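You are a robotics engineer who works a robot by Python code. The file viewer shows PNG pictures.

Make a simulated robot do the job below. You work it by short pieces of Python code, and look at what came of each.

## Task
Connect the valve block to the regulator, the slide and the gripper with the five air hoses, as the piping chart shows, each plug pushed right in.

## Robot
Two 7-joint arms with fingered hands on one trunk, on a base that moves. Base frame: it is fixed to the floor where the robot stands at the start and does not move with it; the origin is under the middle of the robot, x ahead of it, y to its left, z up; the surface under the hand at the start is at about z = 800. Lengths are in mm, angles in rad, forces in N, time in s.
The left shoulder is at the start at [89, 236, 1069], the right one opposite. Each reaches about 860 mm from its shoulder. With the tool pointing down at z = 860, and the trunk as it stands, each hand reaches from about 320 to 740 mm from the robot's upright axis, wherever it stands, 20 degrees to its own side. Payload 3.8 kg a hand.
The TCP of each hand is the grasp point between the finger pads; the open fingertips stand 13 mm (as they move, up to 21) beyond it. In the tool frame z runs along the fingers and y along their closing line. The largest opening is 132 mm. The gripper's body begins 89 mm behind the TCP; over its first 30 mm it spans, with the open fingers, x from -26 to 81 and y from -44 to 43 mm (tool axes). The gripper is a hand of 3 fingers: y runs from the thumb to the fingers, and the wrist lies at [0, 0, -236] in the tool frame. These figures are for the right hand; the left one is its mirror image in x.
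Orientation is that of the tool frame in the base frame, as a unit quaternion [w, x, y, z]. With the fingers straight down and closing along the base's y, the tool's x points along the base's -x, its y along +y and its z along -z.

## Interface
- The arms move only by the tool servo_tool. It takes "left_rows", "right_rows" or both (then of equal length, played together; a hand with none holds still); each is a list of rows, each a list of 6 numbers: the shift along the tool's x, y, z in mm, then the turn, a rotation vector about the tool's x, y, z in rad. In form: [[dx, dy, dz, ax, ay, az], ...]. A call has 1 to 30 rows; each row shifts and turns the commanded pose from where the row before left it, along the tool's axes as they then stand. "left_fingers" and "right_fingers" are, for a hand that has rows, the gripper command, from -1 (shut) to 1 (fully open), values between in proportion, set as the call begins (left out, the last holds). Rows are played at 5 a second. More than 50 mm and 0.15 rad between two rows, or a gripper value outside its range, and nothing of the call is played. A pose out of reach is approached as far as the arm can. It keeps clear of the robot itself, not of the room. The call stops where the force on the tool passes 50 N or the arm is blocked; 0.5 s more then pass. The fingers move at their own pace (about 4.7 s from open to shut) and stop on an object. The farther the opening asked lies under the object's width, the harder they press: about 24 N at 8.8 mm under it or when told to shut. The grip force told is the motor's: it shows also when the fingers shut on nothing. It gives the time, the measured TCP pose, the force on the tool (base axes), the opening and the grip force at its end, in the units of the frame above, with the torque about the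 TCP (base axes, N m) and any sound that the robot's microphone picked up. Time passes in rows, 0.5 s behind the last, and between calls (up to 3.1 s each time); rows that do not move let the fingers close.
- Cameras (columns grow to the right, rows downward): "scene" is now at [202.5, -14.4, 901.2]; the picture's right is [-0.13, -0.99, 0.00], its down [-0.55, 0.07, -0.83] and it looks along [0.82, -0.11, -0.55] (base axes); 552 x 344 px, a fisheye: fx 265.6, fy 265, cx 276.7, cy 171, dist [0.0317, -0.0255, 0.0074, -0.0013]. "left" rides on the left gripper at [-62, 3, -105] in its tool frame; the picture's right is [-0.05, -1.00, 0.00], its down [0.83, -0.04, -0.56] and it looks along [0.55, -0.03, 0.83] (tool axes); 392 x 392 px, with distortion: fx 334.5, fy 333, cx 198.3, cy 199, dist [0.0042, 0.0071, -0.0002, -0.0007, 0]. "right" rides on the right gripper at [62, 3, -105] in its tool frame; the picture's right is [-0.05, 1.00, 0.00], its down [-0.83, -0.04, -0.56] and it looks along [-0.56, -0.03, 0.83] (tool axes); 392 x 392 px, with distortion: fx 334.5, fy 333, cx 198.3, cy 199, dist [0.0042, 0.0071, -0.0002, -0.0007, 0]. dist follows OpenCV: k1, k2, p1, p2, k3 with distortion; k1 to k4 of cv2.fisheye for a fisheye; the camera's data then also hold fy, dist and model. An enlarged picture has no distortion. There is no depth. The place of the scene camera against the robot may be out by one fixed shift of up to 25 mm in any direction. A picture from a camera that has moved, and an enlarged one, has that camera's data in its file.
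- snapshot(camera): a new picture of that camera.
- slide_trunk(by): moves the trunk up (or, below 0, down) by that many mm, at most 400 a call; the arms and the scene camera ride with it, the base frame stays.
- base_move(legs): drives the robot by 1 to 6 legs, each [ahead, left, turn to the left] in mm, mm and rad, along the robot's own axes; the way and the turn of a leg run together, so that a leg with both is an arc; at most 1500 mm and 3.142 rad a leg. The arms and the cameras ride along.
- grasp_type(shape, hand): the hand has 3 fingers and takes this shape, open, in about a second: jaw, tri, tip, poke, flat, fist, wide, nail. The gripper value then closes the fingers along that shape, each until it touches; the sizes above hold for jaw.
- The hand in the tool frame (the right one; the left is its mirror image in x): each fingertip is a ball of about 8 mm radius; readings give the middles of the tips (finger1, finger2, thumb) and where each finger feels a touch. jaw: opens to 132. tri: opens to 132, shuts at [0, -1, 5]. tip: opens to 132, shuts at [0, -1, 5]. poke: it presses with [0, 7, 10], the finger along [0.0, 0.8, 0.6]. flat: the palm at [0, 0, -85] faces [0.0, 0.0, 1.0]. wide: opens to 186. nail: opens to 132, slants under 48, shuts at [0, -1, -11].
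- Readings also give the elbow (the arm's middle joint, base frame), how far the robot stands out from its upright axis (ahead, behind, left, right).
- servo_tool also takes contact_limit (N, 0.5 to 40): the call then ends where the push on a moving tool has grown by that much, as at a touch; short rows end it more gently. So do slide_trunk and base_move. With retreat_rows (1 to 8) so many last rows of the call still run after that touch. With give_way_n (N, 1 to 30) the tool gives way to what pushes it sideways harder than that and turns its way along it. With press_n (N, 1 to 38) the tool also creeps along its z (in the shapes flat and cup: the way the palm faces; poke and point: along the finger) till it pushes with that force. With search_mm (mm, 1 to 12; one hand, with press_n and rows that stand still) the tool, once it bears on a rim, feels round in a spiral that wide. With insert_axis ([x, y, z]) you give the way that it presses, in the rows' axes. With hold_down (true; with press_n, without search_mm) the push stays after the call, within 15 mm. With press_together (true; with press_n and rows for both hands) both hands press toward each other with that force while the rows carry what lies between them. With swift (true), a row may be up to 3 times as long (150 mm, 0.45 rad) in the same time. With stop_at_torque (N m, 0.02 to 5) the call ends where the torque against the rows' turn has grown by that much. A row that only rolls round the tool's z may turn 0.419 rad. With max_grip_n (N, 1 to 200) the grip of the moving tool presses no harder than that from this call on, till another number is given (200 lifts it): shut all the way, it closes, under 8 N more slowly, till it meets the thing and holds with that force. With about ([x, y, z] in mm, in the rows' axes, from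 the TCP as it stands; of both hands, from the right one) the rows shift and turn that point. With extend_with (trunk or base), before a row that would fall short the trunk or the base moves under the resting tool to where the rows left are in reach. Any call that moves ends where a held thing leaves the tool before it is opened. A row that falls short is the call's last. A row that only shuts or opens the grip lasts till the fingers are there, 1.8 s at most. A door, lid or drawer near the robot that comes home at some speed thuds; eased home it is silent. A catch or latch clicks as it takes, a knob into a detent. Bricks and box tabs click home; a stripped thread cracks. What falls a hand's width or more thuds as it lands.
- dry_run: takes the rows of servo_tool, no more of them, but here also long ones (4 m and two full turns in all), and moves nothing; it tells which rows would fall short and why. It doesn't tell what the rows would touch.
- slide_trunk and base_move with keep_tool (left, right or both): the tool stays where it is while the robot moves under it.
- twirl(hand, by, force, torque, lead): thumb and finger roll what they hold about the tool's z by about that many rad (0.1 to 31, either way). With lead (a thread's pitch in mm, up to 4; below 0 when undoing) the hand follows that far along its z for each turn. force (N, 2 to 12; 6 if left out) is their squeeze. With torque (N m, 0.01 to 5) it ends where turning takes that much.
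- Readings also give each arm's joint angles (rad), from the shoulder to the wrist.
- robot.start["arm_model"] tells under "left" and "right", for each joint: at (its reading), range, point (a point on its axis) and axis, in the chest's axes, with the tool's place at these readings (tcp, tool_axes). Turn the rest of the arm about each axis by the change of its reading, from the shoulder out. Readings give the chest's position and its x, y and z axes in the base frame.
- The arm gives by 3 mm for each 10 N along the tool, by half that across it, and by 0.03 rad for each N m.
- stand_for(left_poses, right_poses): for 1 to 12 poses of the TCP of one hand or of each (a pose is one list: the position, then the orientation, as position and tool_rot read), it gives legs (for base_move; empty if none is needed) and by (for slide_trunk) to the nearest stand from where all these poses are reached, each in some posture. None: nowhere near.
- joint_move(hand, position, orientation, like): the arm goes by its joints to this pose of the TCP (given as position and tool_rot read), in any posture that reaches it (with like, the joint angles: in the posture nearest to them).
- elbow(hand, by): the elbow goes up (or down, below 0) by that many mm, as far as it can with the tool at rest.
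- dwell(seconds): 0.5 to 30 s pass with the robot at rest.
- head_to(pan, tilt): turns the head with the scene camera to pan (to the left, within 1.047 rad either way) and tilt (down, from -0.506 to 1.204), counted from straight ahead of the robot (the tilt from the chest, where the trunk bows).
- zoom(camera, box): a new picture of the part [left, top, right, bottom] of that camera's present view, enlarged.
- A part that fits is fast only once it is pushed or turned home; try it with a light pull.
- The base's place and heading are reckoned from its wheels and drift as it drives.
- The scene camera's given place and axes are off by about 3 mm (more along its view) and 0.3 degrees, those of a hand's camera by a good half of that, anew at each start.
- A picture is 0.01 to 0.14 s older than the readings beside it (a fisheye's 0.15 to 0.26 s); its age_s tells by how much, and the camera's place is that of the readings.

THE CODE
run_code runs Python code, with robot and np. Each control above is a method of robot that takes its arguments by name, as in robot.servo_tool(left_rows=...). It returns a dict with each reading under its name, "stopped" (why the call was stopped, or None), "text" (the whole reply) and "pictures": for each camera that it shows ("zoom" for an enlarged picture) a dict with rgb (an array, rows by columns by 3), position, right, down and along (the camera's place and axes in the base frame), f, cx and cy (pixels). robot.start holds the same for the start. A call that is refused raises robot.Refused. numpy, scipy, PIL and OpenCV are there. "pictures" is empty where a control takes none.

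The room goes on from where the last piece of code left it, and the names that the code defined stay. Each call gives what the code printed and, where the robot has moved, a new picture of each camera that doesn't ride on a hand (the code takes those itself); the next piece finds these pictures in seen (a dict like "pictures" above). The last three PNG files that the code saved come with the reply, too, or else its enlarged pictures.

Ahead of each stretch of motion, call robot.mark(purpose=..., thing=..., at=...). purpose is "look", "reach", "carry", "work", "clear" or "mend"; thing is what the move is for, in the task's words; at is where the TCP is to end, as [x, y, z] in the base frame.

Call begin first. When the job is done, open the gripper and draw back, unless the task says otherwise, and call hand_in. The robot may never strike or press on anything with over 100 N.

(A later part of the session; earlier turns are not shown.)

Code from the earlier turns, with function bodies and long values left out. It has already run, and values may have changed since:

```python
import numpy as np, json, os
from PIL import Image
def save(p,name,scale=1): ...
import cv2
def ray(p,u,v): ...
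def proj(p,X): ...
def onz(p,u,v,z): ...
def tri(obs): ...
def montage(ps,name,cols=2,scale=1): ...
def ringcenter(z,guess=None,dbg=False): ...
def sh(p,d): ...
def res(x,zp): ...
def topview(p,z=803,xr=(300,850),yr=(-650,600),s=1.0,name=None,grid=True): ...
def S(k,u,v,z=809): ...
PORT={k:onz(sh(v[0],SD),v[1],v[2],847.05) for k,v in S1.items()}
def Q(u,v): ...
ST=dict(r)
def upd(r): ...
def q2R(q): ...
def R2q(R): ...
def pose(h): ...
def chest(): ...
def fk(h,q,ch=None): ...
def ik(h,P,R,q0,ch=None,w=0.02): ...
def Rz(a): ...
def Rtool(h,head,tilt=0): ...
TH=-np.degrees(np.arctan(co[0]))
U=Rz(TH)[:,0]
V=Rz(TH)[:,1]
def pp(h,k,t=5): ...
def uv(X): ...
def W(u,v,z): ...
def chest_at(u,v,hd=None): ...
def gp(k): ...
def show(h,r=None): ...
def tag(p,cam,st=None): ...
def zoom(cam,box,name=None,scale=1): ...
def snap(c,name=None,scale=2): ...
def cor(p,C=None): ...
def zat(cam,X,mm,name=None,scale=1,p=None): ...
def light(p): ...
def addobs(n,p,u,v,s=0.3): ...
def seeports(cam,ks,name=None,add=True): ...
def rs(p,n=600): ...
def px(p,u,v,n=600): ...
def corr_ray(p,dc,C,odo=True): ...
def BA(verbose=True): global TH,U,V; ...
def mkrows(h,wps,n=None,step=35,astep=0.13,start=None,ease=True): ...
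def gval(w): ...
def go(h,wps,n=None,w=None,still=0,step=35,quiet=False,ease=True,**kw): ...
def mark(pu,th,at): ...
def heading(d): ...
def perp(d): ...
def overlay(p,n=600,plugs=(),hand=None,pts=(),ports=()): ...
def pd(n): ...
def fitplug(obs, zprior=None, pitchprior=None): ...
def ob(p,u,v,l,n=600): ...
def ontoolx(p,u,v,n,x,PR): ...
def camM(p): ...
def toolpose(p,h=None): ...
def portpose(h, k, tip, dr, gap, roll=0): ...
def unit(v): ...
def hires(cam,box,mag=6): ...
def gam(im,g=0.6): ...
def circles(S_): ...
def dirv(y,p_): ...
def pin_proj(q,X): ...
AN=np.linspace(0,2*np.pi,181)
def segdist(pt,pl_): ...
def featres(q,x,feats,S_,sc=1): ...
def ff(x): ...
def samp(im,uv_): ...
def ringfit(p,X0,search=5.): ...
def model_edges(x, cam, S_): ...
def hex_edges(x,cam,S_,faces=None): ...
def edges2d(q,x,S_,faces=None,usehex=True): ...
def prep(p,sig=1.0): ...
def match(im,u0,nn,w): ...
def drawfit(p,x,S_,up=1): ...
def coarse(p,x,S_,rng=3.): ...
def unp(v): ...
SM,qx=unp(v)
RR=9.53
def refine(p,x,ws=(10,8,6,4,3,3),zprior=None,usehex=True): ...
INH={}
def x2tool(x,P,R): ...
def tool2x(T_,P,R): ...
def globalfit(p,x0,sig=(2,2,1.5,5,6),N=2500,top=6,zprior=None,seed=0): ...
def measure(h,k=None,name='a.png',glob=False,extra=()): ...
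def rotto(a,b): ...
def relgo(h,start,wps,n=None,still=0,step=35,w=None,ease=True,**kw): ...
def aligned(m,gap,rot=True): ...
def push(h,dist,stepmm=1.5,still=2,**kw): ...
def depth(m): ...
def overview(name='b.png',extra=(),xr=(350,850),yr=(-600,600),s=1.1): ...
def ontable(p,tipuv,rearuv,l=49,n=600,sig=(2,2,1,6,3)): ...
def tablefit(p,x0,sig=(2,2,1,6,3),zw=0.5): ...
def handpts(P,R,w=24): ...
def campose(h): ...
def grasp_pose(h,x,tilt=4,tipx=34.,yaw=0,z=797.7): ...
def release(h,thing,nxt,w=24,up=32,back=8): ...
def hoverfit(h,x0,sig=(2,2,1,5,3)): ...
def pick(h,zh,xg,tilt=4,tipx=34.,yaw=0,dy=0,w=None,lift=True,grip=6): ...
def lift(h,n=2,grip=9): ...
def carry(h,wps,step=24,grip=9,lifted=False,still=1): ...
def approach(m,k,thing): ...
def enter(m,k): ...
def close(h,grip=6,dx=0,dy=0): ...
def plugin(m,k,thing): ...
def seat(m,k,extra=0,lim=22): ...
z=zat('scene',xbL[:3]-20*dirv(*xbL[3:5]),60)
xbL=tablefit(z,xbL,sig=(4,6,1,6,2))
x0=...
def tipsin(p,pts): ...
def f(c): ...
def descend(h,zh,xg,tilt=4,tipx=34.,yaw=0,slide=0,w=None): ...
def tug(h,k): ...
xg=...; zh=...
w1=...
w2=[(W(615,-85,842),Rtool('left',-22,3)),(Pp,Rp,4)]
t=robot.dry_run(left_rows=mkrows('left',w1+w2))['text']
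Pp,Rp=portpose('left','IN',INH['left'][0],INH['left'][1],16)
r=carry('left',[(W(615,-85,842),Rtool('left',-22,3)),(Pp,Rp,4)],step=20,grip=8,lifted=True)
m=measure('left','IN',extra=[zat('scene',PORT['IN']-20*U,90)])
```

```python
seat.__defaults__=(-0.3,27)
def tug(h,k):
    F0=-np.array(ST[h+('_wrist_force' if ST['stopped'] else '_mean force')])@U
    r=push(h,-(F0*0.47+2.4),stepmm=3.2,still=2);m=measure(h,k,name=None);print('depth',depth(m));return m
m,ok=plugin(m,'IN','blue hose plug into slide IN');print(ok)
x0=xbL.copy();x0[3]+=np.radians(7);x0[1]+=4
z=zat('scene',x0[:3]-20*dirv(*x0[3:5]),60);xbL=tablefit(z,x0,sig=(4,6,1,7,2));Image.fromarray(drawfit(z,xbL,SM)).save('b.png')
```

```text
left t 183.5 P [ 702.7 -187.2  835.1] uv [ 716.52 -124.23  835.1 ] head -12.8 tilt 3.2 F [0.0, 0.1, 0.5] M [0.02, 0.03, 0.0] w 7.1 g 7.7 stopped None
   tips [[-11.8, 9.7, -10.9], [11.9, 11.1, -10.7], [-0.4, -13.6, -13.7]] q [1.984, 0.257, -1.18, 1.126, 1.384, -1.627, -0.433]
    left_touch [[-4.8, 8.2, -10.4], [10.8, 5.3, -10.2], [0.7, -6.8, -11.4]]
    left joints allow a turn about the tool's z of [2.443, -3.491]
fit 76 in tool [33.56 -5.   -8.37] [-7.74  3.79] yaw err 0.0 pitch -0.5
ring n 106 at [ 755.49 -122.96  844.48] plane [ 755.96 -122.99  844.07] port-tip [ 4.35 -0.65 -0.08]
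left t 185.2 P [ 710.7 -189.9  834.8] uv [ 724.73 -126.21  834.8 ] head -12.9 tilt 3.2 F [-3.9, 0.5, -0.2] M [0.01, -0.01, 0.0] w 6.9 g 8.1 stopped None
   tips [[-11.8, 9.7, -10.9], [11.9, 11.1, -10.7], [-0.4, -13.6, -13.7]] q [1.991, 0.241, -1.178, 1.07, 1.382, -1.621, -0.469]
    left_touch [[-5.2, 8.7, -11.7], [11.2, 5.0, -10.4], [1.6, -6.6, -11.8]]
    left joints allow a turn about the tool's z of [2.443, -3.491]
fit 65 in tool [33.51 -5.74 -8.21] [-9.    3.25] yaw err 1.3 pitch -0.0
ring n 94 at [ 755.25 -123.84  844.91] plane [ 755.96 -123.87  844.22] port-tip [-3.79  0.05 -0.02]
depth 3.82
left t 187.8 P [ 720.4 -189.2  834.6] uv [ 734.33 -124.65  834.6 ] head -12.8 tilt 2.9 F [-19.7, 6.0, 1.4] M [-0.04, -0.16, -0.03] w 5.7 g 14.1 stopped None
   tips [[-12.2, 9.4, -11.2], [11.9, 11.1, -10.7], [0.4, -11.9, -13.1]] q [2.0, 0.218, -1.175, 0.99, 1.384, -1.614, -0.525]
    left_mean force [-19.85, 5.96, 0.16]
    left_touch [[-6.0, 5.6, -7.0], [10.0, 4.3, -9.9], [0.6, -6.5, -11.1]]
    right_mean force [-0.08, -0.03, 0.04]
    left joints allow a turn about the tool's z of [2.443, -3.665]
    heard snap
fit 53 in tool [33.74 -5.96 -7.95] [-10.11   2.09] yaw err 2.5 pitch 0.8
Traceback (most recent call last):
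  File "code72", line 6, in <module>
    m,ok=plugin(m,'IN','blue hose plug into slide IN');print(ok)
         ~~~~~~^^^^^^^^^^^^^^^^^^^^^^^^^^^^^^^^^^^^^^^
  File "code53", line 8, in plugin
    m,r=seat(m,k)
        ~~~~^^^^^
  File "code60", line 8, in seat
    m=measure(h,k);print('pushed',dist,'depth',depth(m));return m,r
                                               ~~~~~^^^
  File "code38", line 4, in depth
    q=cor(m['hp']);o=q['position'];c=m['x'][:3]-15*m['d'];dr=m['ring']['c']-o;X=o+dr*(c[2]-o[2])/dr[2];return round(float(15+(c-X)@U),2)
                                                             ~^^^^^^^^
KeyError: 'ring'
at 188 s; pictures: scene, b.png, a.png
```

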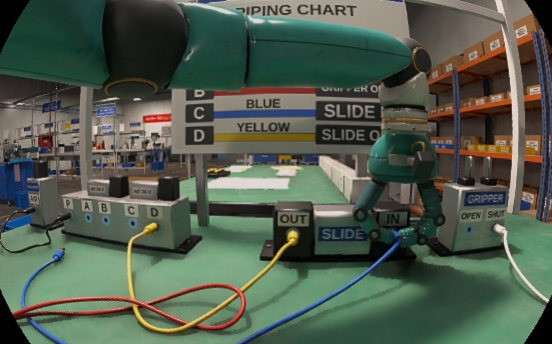

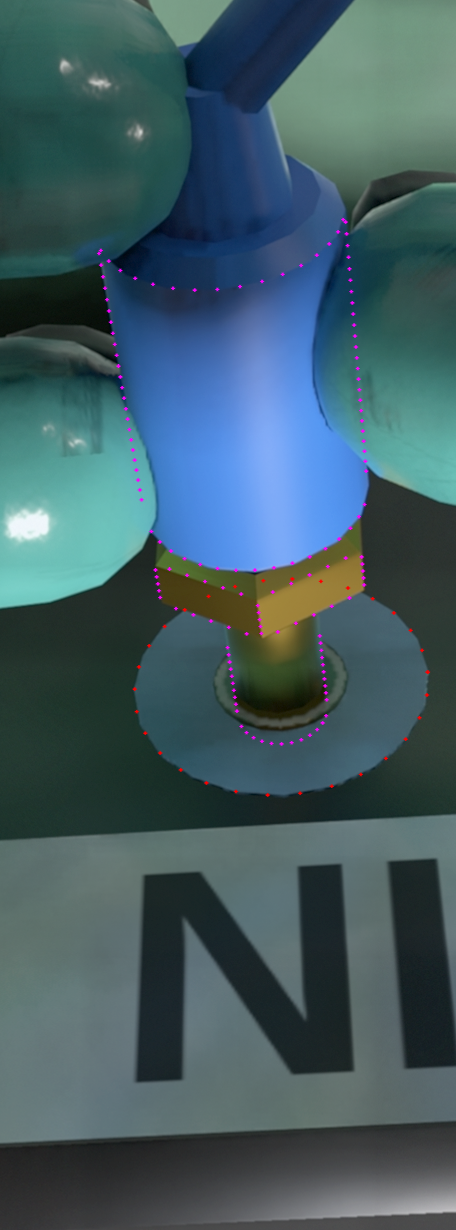

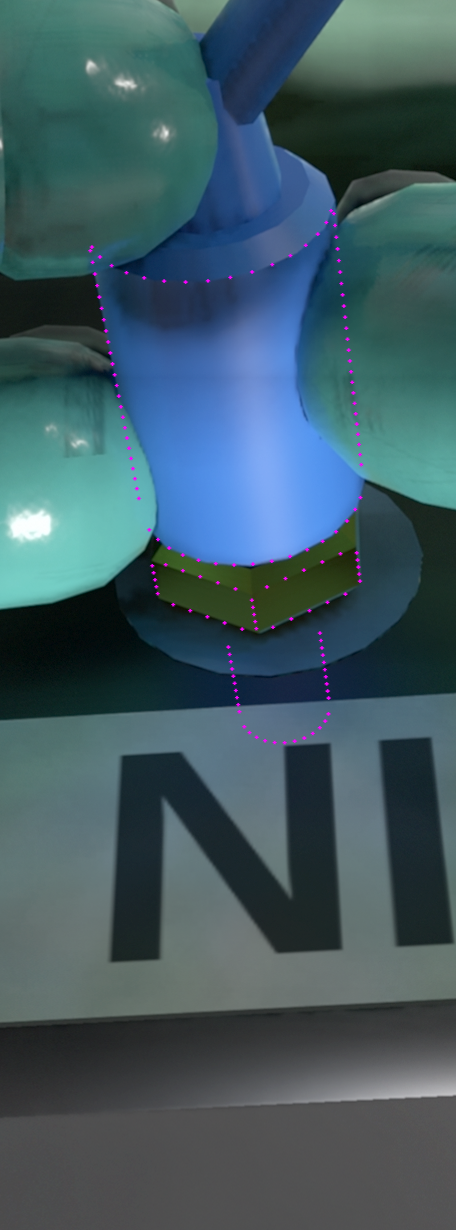

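```python
def depth(m):
    p=m['hp'];q=cor(p);o=q['position'];c=m['x'][:3]-15*m['d']
    if 'ring' in m and m['ring']['n']>40: rc=m['ring']['c']
    else:
        k=min(PORT,key=lambda k:np.linalg.norm(PORT[k]-c));im=prep(p);an=np.radians(np.linspace(10,170,60));E=np.outer(np.cos(an),V)+np.outer(np.sin(an),[0,0,1])
        g=np.arange(-3.5,3.51,0.1);cs=np.array([PORT[k]-0.7*U+a*V+[0,0,b] for a in g for b in g])
        sc=np.sqrt(np.linalg.norm(samp(im,pin_proj(q,cs[:,None]+(RR-.15)*E))-samp(im,pin_proj(q,cs[:,None]+(RR+.15)*E)),axis=2)).sum(1);rc=cs[sc.argmax()]
    dr=rc-o;X=o+dr*(c[2]-o[2])/dr[2];return round(float(15+(c-X)@U),2)
m=measure('left','IN',name=None);print(depth(m))
m=tug('left','IN')
x0=xbL.copy();x0[3]+=np.radians(7);x0[1]+=4
z=zat('scene',x0[:3]-20*dirv(*x0[3:5]),60);xbL=tablefit(z,x0,sig=(4,6,1,7,2));Image.fromarray(drawfit(z,xbL,SM)).save('b.png')
```

```text
fit 54 in tool [33.73 -5.96 -7.94] [-10.11   2.12] yaw err 2.5 pitch 0.8
14.11
left t 189.1 P [ 720.  -189.3  834.6] uv [ 733.94 -124.79  834.6 ] head -12.3 tilt 3.3 F [4.7, -2.6, 1.2] M [0.04, 0.01, -0.02] w 5.5 g 13.7 stopped None
   tips [[-12.2, 9.4, -11.2], [12.0, 11.6, -10.0], [0.4, -11.9, -13.1]] q [1.993, 0.234, -1.171, 1.033, 1.374, -1.618, -0.494]
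    left_mean force [2.79, -1.63, 0.9]
    left_touch [[-5.1, 8.1, -11.0], [11.0, 5.9, -10.6], [1.5, -5.2, -10.3]]
    right_mean force [-0.48, -0.47, 0.01]
    left joints allow a turn about the tool's z of [2.443, -3.491]
fit 47 in tool [34.14 -4.46 -8.24] [-7.67  3.21] yaw err 0.4 pitch 0.1
depth 13.84
fit 122 tip [717.   317.59 807.52] uv [686.06 379.84 807.52] head,pitch [25.67 -0.1 ]
at 189 s; pictures: scene, b.png
```

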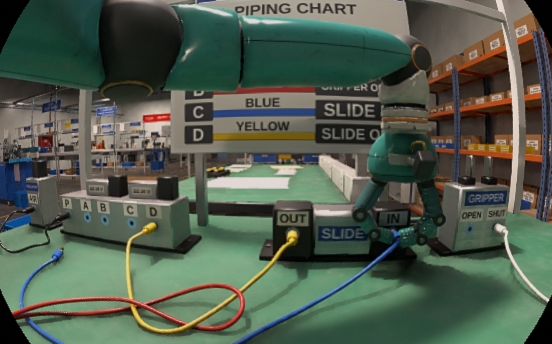

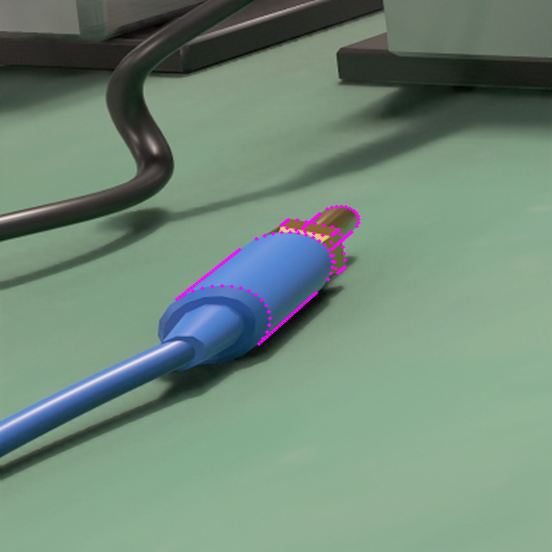

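```python
def leave(h,thing,nextthing,G,wps,w=24,back=5,up=32):
    P,R=campose(h);A=P+[0,0,up]-back*U
    mark('clear',thing,A)
    rows=[[0.]*6]*3+mkrows(h,[(P-14*R[:,2]-0*U,None,1.5),(A,None,1.3)],start=(P,R),ease=False)
    r=upd(robot.servo_tool(**{h+'_rows':rows,h+'_fingers':gval(w)}));show(h,r)
    mark('reach',nextthing,G)
    return relgo(h,campose(h),wps,still=1)
G,RG=grasp_pose('left',xbL,tilt=3)
r=leave('left','blue hose plug','blue hose second plug',G,[(W(690,-60,885),Rtool('left',-8,3)),(W(665,270,875),Rtool('left',20,3)),(G+[0,0,45],RG),(G+[0,0,22],RG,2)],w=23)
zh,xg=hoverfit('left',xbL);P,R=toolpose(zh);print(x2tool(xg,P,R)[:2])
montage([drawfit(zh,xg,SM),rs(snap('left'),800)],'a.png')
```

```text
left t 191.8 P [ 713.6 -188.   867.8] uv [ 727.45 -124.06  867.8 ] head -12.4 tilt 3.2 F [-0.6, 0.0, 0.1] M [-0.04, -0.01, -0.01] w 23.2 g 0.1 stopped None
   tips [[-12.4, 19.1, -10.9], [11.6, 18.8, -10.9], [-0.2, -20.1, -10.9]] q [2.033, 0.248, -1.138, 1.063, 1.4, -1.674, -0.471]
    left joints allow a turn about the tool's z of [2.443, -3.491]
left t 195.5 P [688.4 300.6 820.2] uv [659.07 360.39 820.2 ] head 25.3 tilt 2.9 F [-0.1, 0.1, -0.4] M [0.0, 0.0, 0.02] w 23.2 g 0.1 stopped None
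   tips [[-12.4, 19.1, -10.9], [11.6, 18.8, -10.9], [-0.2, -20.1, -10.9]] q [1.414, 1.618, -0.998, 1.967, 1.576, -1.407, -0.305]
    left joints allow a turn about the tool's z of [2.618, -3.316]
fit 113 tip [719.08 322.63 804.77] uv [687.68 385.05 804.77] head,pitch [25.64 -0.5 ]
(array([34.12, -4.8 , 16.92]), array([ 1.  , -0.01,  0.06]))
at 196 s; pictures: scene, a.png
```

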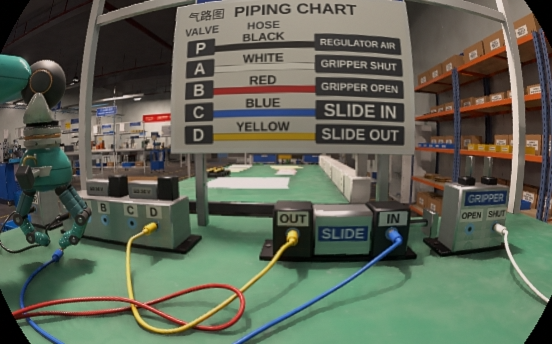

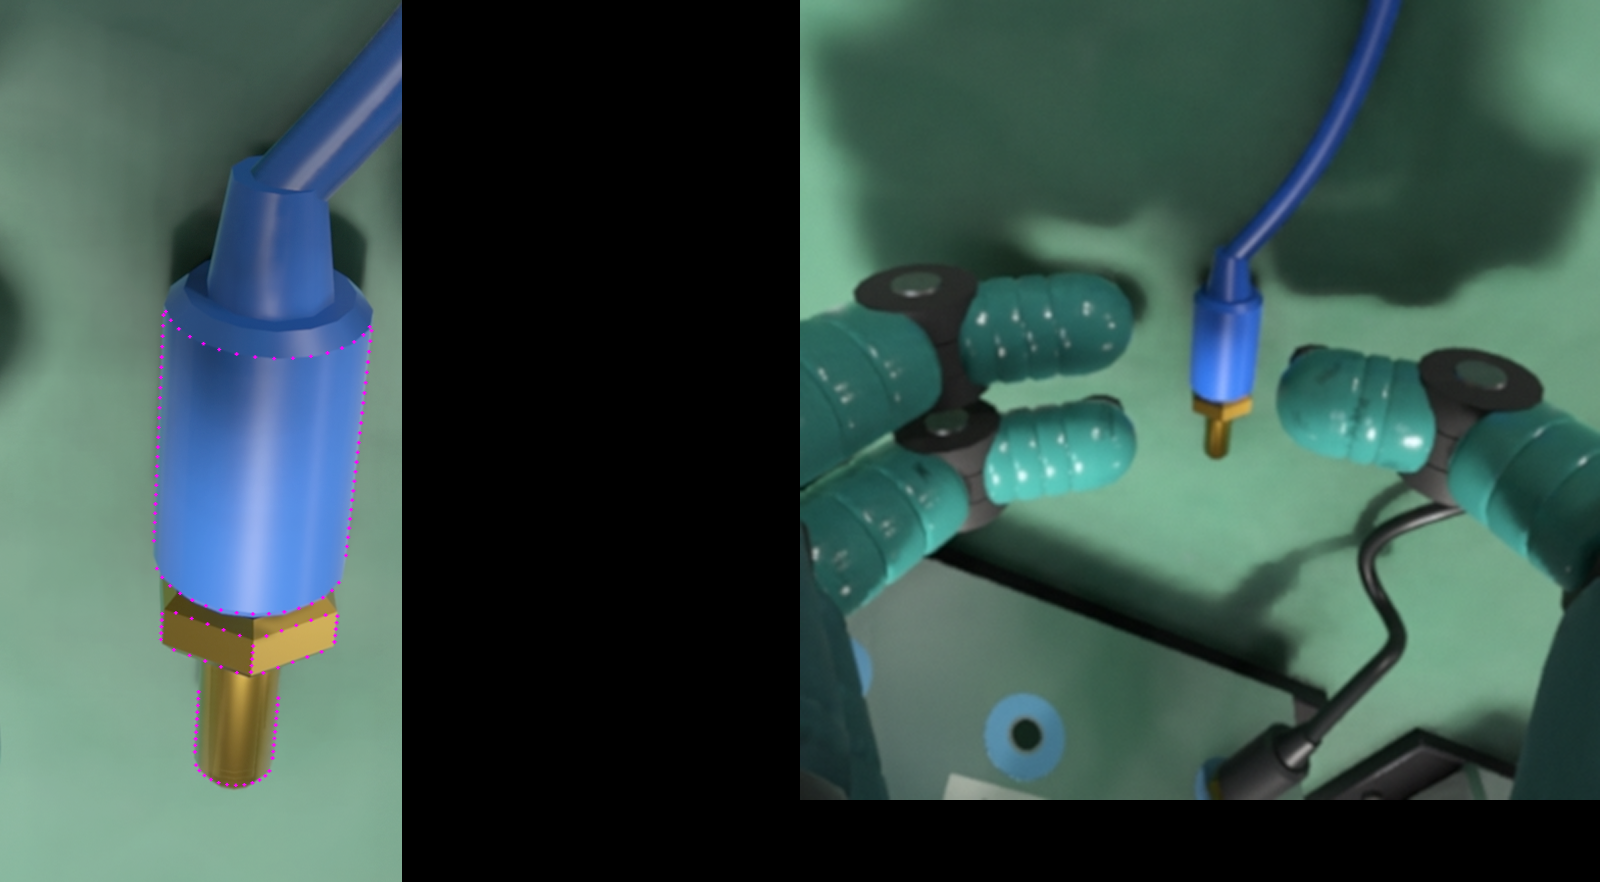

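```python
r=descend('left',zh,xg,tilt=2.5,tipx=34.2)
m=measure('left',glob=True,name=None)
if r['left_position'][2]<799.5:
    m=close('left',dx=float(np.clip(INH['left'][0][0]-33.7,-4,4)))
    t,d,_=INH['left']
    if abs(t[0]-34)<1.7 and t[2]<-6:
        Pp,Rp=portpose('left','C',t,d,16,roll=-13);Pp[2]+=2
        mark('carry','blue hose second plug',Pp)
        r=carry('left',[(W(662,335,838),Rtool('left',12,3)),(Pp-22*U+8*V+[0,0,6],Rp),(Pp,Rp,2.5)],step=18,grip=8)
        m=measure('left','C',name='b.png',extra=[zat('scene',PORT['C']-20*U,130)]);snap('scene','c.png',2.5)
```

```text
left t 197.5 P [687.  305.8 797. ] uv [657.22 365.44 797.  ] head 25.6 tilt 2.6 F [0.0, 0.8, 1.2] M [0.0, 0.02, 0.02] w 23.2 g 0.0 stopped stopped in row 6 (left hand): the force on the tool changed by as much as was asked; the commanded pose now lies on the row's line, as far along as the tool got
   tips [[-11.9, 18.8, -10.7], [11.6, 18.8, -10.9], [-0.2, -20.1, -10.9]] q [1.372, 1.604, -1.016, 1.953, 1.545, -1.365, -0.309]
    left_touch [[-16.0, 15.2, -2.6], None, None]
    left joints allow a turn about the tool's z of [2.618, -3.316]
    stopped in row 6 (left hand) the force on the tool changed by as much as was asked; the commanded pose now lies on the row's line, as far along as the tool got
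expected contact 796.6337119879739
fit 98 in tool [35.82 -0.28 -7.48] [0.22 2.15] yaw err 30.4 pitch 0.5
left t 200.0 P [689.1 306.8 797.7] uv [659.22 366.62 797.7 ] head 25.5 tilt 2.7 F [-0.1, -0.1, 3.1] M [-0.02, 0.01, 0.02] w 8.8 g 6.1 stopped None
   tips [[-11.5, 11.6, -11.5], [12.3, 10.7, -10.7], [0.3, -15.5, -12.1]] q [1.37, 1.599, -1.014, 1.941, 1.546, -1.365, -0.316]
    left_mean force [0.26, -0.02, 2.0]
    left_touch [[-9.2, 8.4, -6.7], [10.8, 5.4, -9.7], [0.5, -7.2, -10.5]]
    right_mean force [-0.06, 0.18, 0.09]
    left joints allow a turn about the tool's z of [2.618, -3.316]
fit 79 in tool [31.56 -3.11 -9.21] [-2.64  3.27] yaw err 33.3 pitch -0.5
at 200 s; pictures: scene, a.png
```

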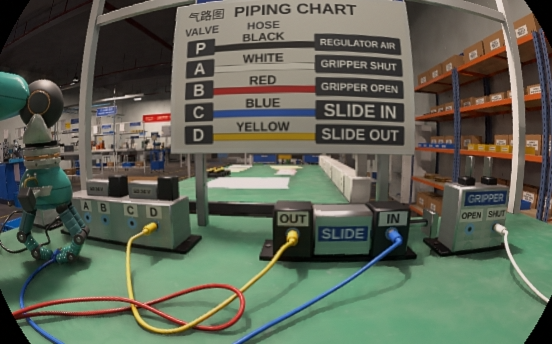

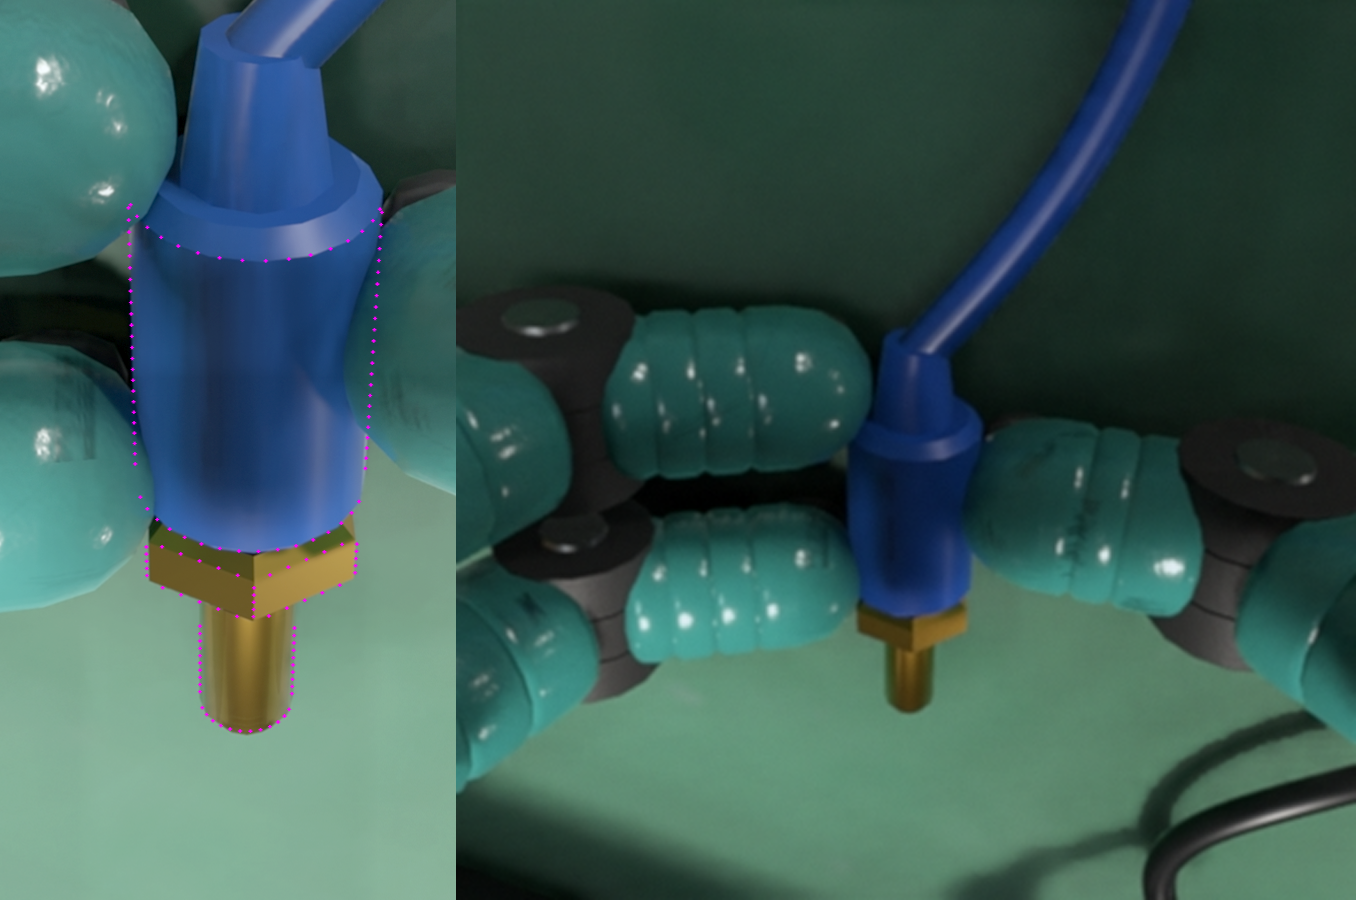

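```python
t,d,_=INH['left']
Pp,Rp=portpose('left','C',t+[1,-0.7,1],unit(d+[0,-0.03,0]),16,roll=-13);Pp[2]+=1.5
mark('carry','blue hose second plug',Pp)
r=carry('left',[(W(662,335,838),Rtool('left',12,3)),(Pp-22*U+8*V+[0,0,6],Rp),(Pp,Rp,2.5)],step=18,grip=10)
m=measure('left','C',name='b.png',extra=[zat('scene',PORT['C']-20*U,130)]);snap('scene','c.png',2.5);
```

```text
left t 202.9 P [727.6 203.7 834.4] uv [706.7  267.34 834.4 ] head -8.0 tilt 4.2 F [0.5, -0.3, -0.1] M [0.01, -0.02, -0.01] w 7.6 g 6.9 stopped None
   tips [[-11.5, 11.6, -11.5], [12.3, 10.7, -10.7], [0.1, -14.4, -11.6]] q [1.445, 1.414, -0.908, 1.815, 1.691, -1.37, -0.892]
    left_touch [[-7.8, 5.6, -9.1], [10.6, 5.2, -8.5], [-0.4, -8.6, -11.0]]
    left joints allow a turn about the tool's z of [2.094, -3.84]
fit 78 in tool [31.78 -3.15 -8.84] [-2.88  2.18] yaw err -0.6 pitch 1.4
ring n 120 at [753.19 272.55 844.42] plane [755.82 272.08 842.37] port-tip [15.4   0.27 -0.03]
at 203 s; pictures: scene, b.png, c.png
```

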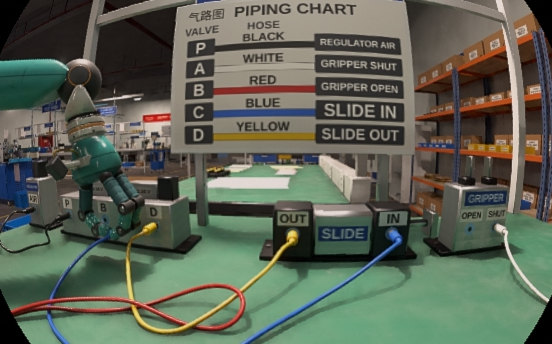

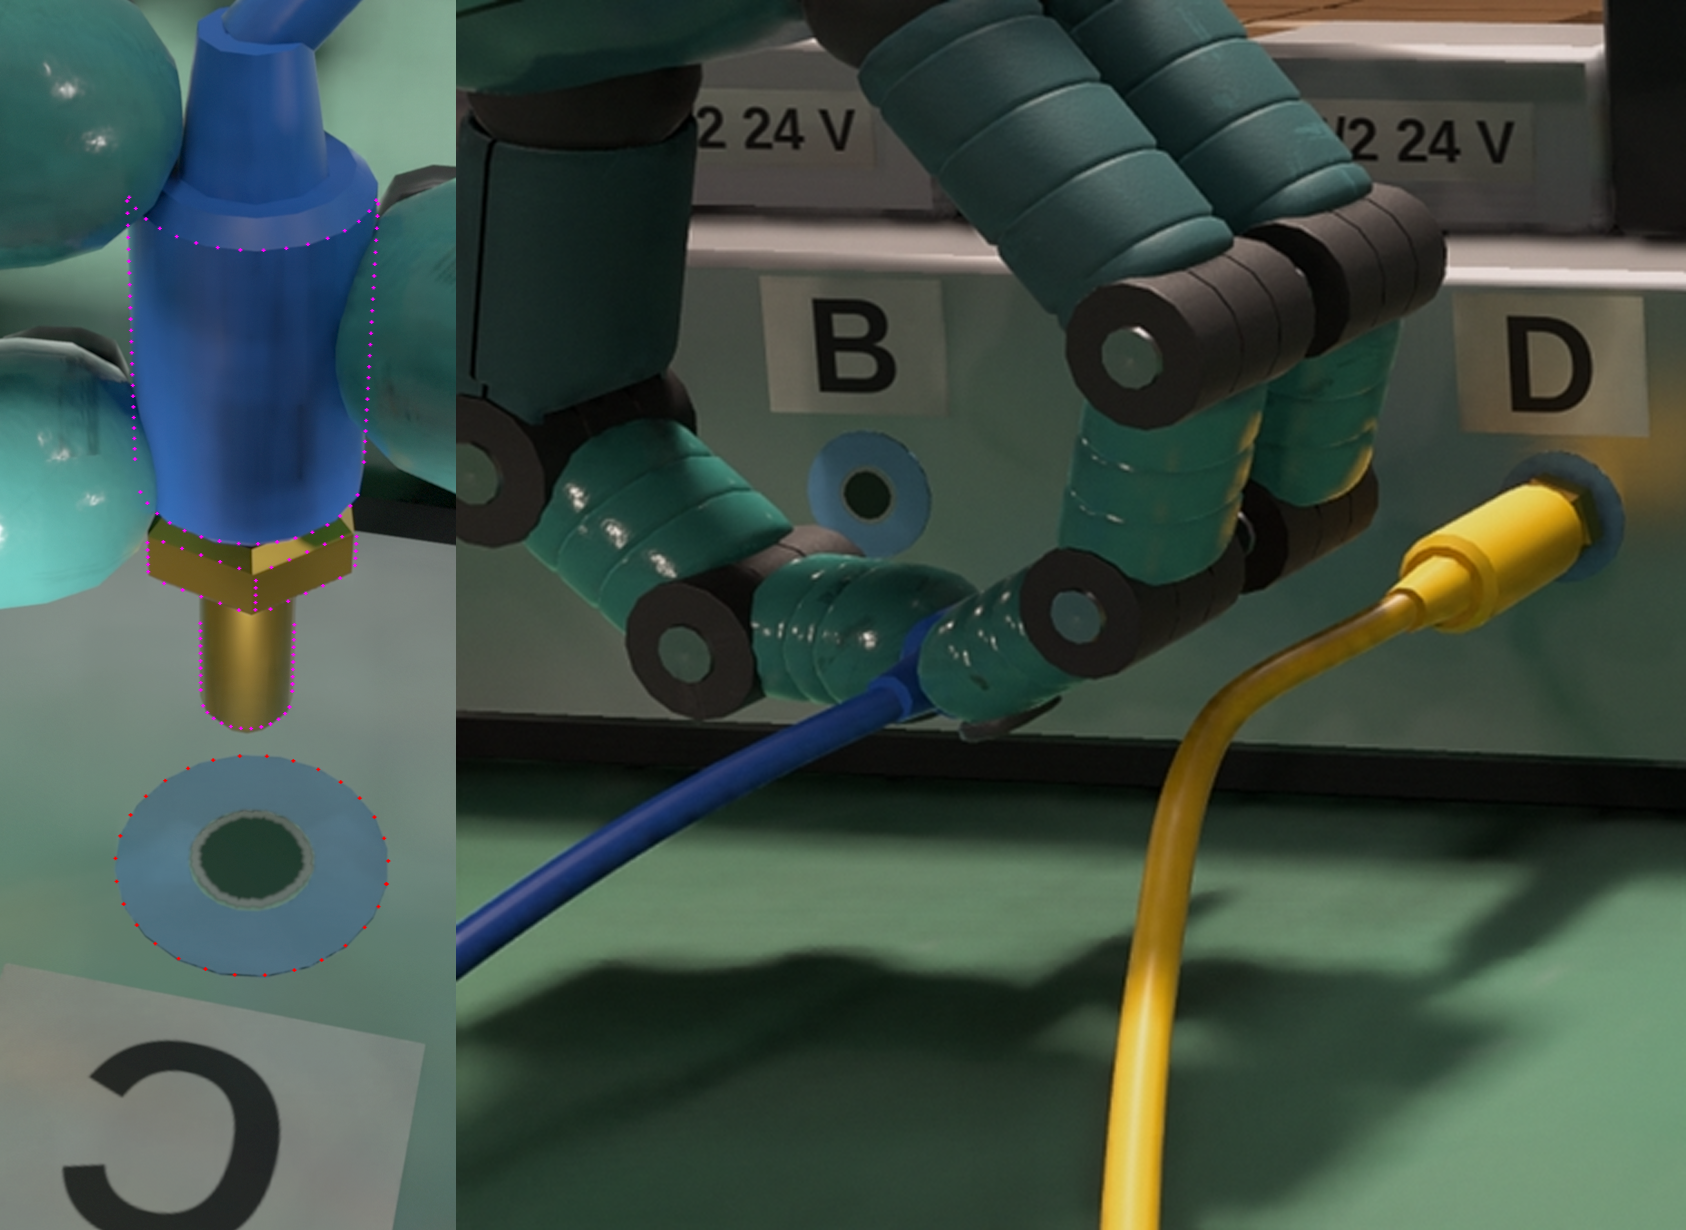

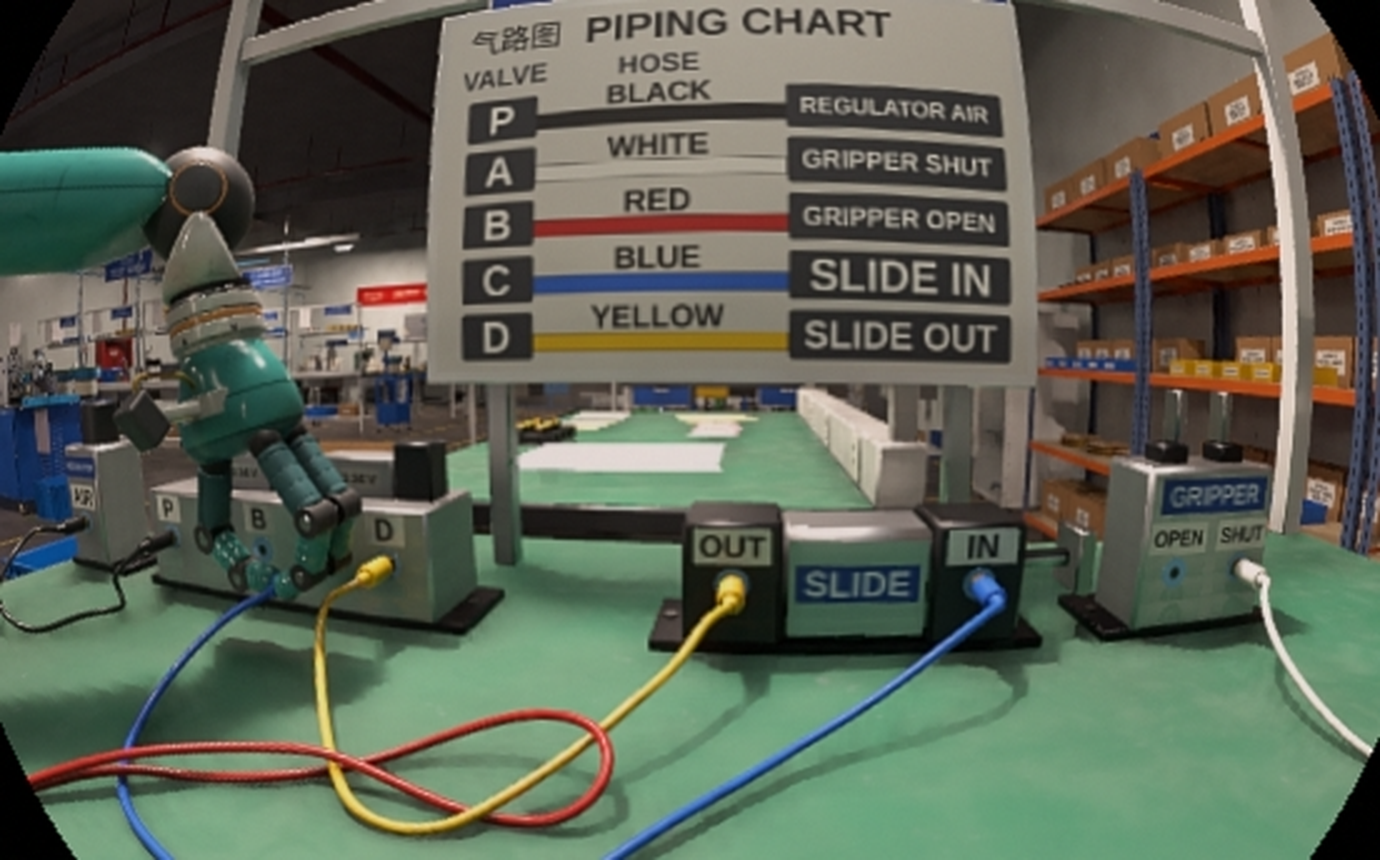

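```python
GRIP=17
m,ok=plugin(m,'C','blue hose plug into valve port C');print(ok)
zat('scene',PORT['C']-15*U,110,'b.png',1.5);
```

```text
left t 203.9 P [739.2 202.2 833.5] uv [718.39 266.87 833.5 ] head -7.5 tilt 2.5 F [-0.1, 0.0, 0.0] M [0.01, 0.0, -0.02] w 7.6 g 6.6 stopped None
   tips [[-11.5, 11.6, -11.5], [12.3, 10.7, -10.7], [0.1, -14.4, -11.6]] q [1.482, 1.368, -0.937, 1.735, 1.702, -1.401, -0.913]
    left_touch [[-7.5, 5.3, -8.6], [10.8, 5.7, -8.9], [-0.9, -7.7, -11.0]]
    left joints allow a turn about the tool's z of [2.094, -3.84]
fit 65 in tool [31.86 -3.19 -8.7 ] [-2.99  2.16] yaw err 0.0 pitch -0.1
ring n 105 at [755.3  272.34 843.63] plane [755.82 272.24 843.16] port-tip [3.34 0.24 1.07]
left t 205.3 P [745.8 201.  835.7] uv [725.07 266.26 835.7 ] head -7.5 tilt 2.6 F [-4.2, 0.1, 1.0] M [0.04, -0.06, 0.02] w 7.7 g 10.4 stopped None
   tips [[-11.5, 11.6, -11.5], [12.3, 10.7, -10.7], [0.1, -14.4, -11.6]] q [1.491, 1.351, -0.937, 1.705, 1.698, -1.414, -0.925]
    left_touch [[-7.1, 6.1, -10.0], [10.9, 5.2, -9.9], [-0.5, -8.6, -11.3]]
    left joints allow a turn about the tool's z of [2.094, -3.84]
fit 57 in tool [32.07 -3.22 -6.35] [-3.01  6.46] yaw err -1.1 pitch -4.5
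ring n 99 at [754.39 270.9  843.89] plane [755.82 270.59 842.47] port-tip [-3.88  0.38  2.64]
depth 2.45
NOT ENTERED
False
at 205 s; pictures: scene, a.png, b.png
```

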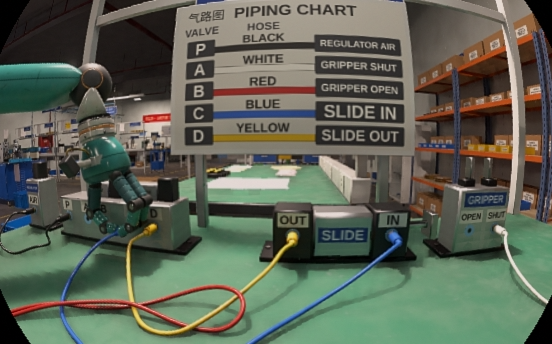

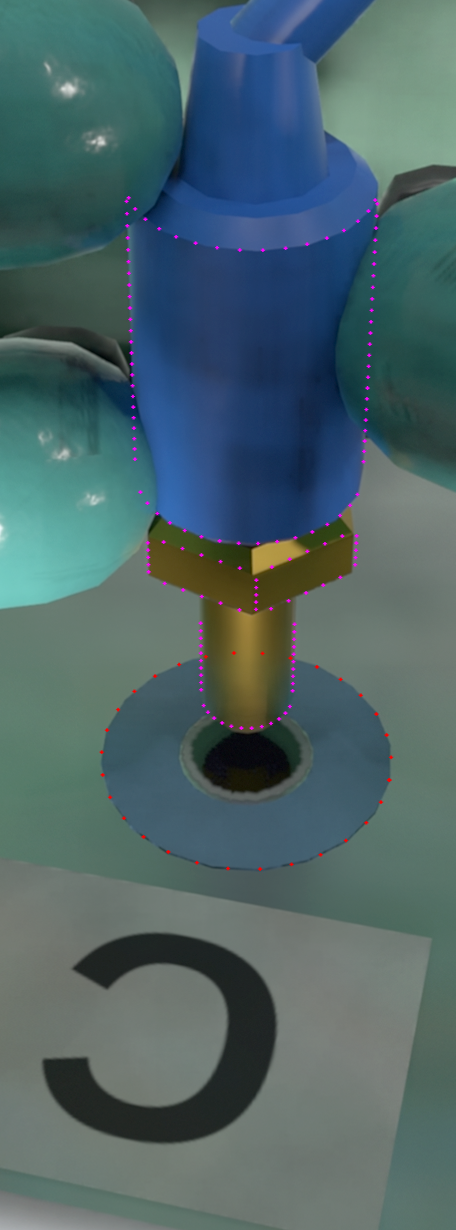

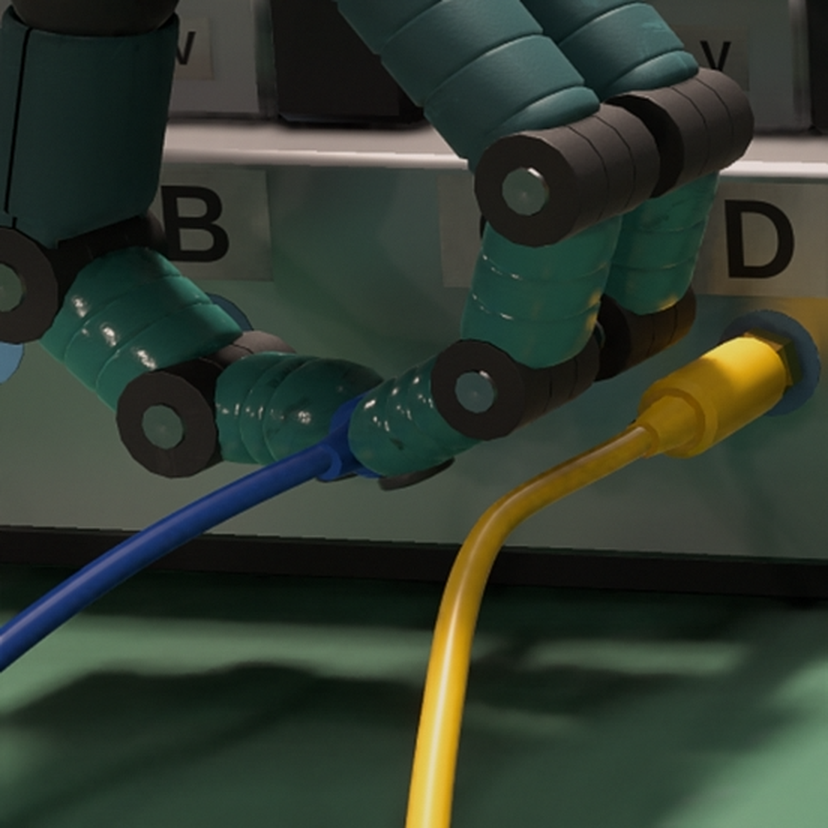

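```python
Image.fromarray(drawfit(m['hp'],m['x'],SM)).save('b.png')
INH['left']=(np.array([31.6,-3.2,-8.5]),unit([1,-0.052,0.045]),INH['left'][2])
m=measure('left','C');print(depth(m))
```

```text
fit 57 in tool [32.06 -3.22 -6.36] [-3.02  6.44] yaw err -1.0 pitch -4.5
ring n 99 at [754.38 270.91 843.9 ] plane [755.82 270.59 842.47] port-tip [-3.88  0.38  2.64]
2.45
at 205 s; pictures: b.png, a.png
```

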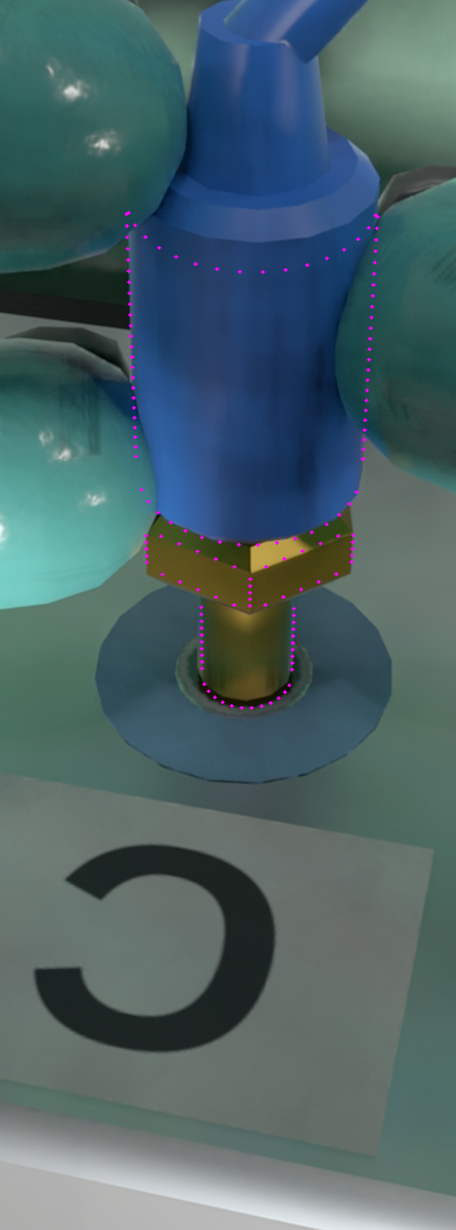

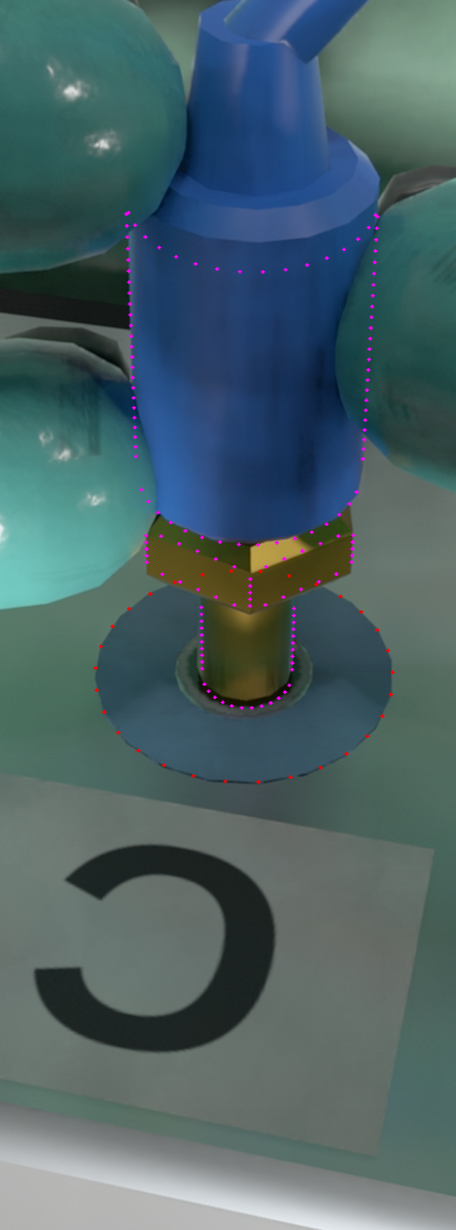

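```python
_gf=globalfit
def measure(h,k=None,name='a.png',glob=False,extra=()):
    hp=hires(h,[160,140,238,345 if k else 290]);P,R=toolpose(hp);x0=tool2x(INH[h],P,R);q=cor(hp)
    x,sc=refine(hp,x0);inside=bool(k) and (PORT[k]-x0[:3])@U<1.5
    if inside:
        for dv in (-0.8,0.8):
            x1=x0.copy();x1[:3]+=dv*U;g=refine(hp,x1)
            if g[1]>sc: x,sc=g
    elif glob or sc<65:
        g=globalfit(hp,x0)
        if g[1]>sc: x,sc=g
    INH[h]=x2tool(x,P,R);d=dirv(*x[3:5]);m=dict(h=h,P=P,R=R,x=x,d=d,hp=hp,sc=sc)
    print('fit %.0f'%sc,'in tool',INH[h][0],np.degrees(INH[h][1][1:]),'yaw err %.1f pitch %.1f'%(heading(d)-TH,np.degrees(x[4])))
    im=drawfit(hp,x,SM)
    if k:
        f_=ringfit(hp,PORT[k],4 if inside else 7)
        if f_:
            m['X']=f_['X'] if f_['n']>70 else f_['c'];m['ring']=f_
            print('ring n',f_['n'],'at',uv(f_['X']),'plane',uv(f_['c']),'port-tip',uv(m['X']-x[:3]))
            for u in pin_proj(q,f_['X']+RR*(np.outer(np.cos(AN[::6]),V)+np.outer(np.sin(AN[::6]),[0,0,1]))): cv2.circle(im,tuple(int(v) for v in u*16),20,(255,0,0),-1,cv2.LINE_AA,4)
    if name: Image.fromarray(np.concatenate([im]+[rs(e,im.shape[0]) for e in extra],1)).save(name)
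    return m
INH['left']=(np.array([31.4,-3.2,-8.9]),unit([1,-0.052,0.03]),INH['left'][2])
m=measure('left','C',name='b.png');print(depth(m))
if abs(np.degrees(m['x'][4]))<3:
    m,r=seat(m,'C')
    zat('scene',PORT['C']-15*U,110,'c.png',1.5)
```

```text
fit 63 in tool [32.68 -3.25 -7.49] [-3.13  2.49] yaw err -0.0 pitch -0.6
ring n 99 at [754.43 270.9  843.85] plane [755.82 270.59 842.47] port-tip [-4.42  0.11  1.47]
3.1
left t 207.7 P [756.6 200.2 835.6] uv [735.9  266.42 835.6 ] head -7.7 tilt 2.4 F [-22.0, 3.3, 2.8] M [-0.05, -0.25, 0.05] w 7.1 g 17.0 stopped None
   tips [[-11.5, 11.6, -11.5], [11.7, 10.3, -10.3], [-0.2, -13.7, -12.1]] q [1.51, 1.312, -0.941, 1.639, 1.691, -1.436, -0.955]
    left_mean force [-22.67, 3.84, 2.87]
    left_touch [[-9.1, 5.8, -10.2], [12.8, 6.7, -9.6], [-0.4, -8.0, -10.8]]
    right_mean force [0.01, -0.21, 0.1]
    left joints allow a turn about the tool's z of [1.92, -4.014]
    heard snap
fit 56 in tool [30.8  -3.5  -9.88] [-3.59  0.54] yaw err 0.8 pitch 1.0
pushed 18.813441463385832 depth 13.53
at 208 s; pictures: scene, b.png, a.png, c.png
```

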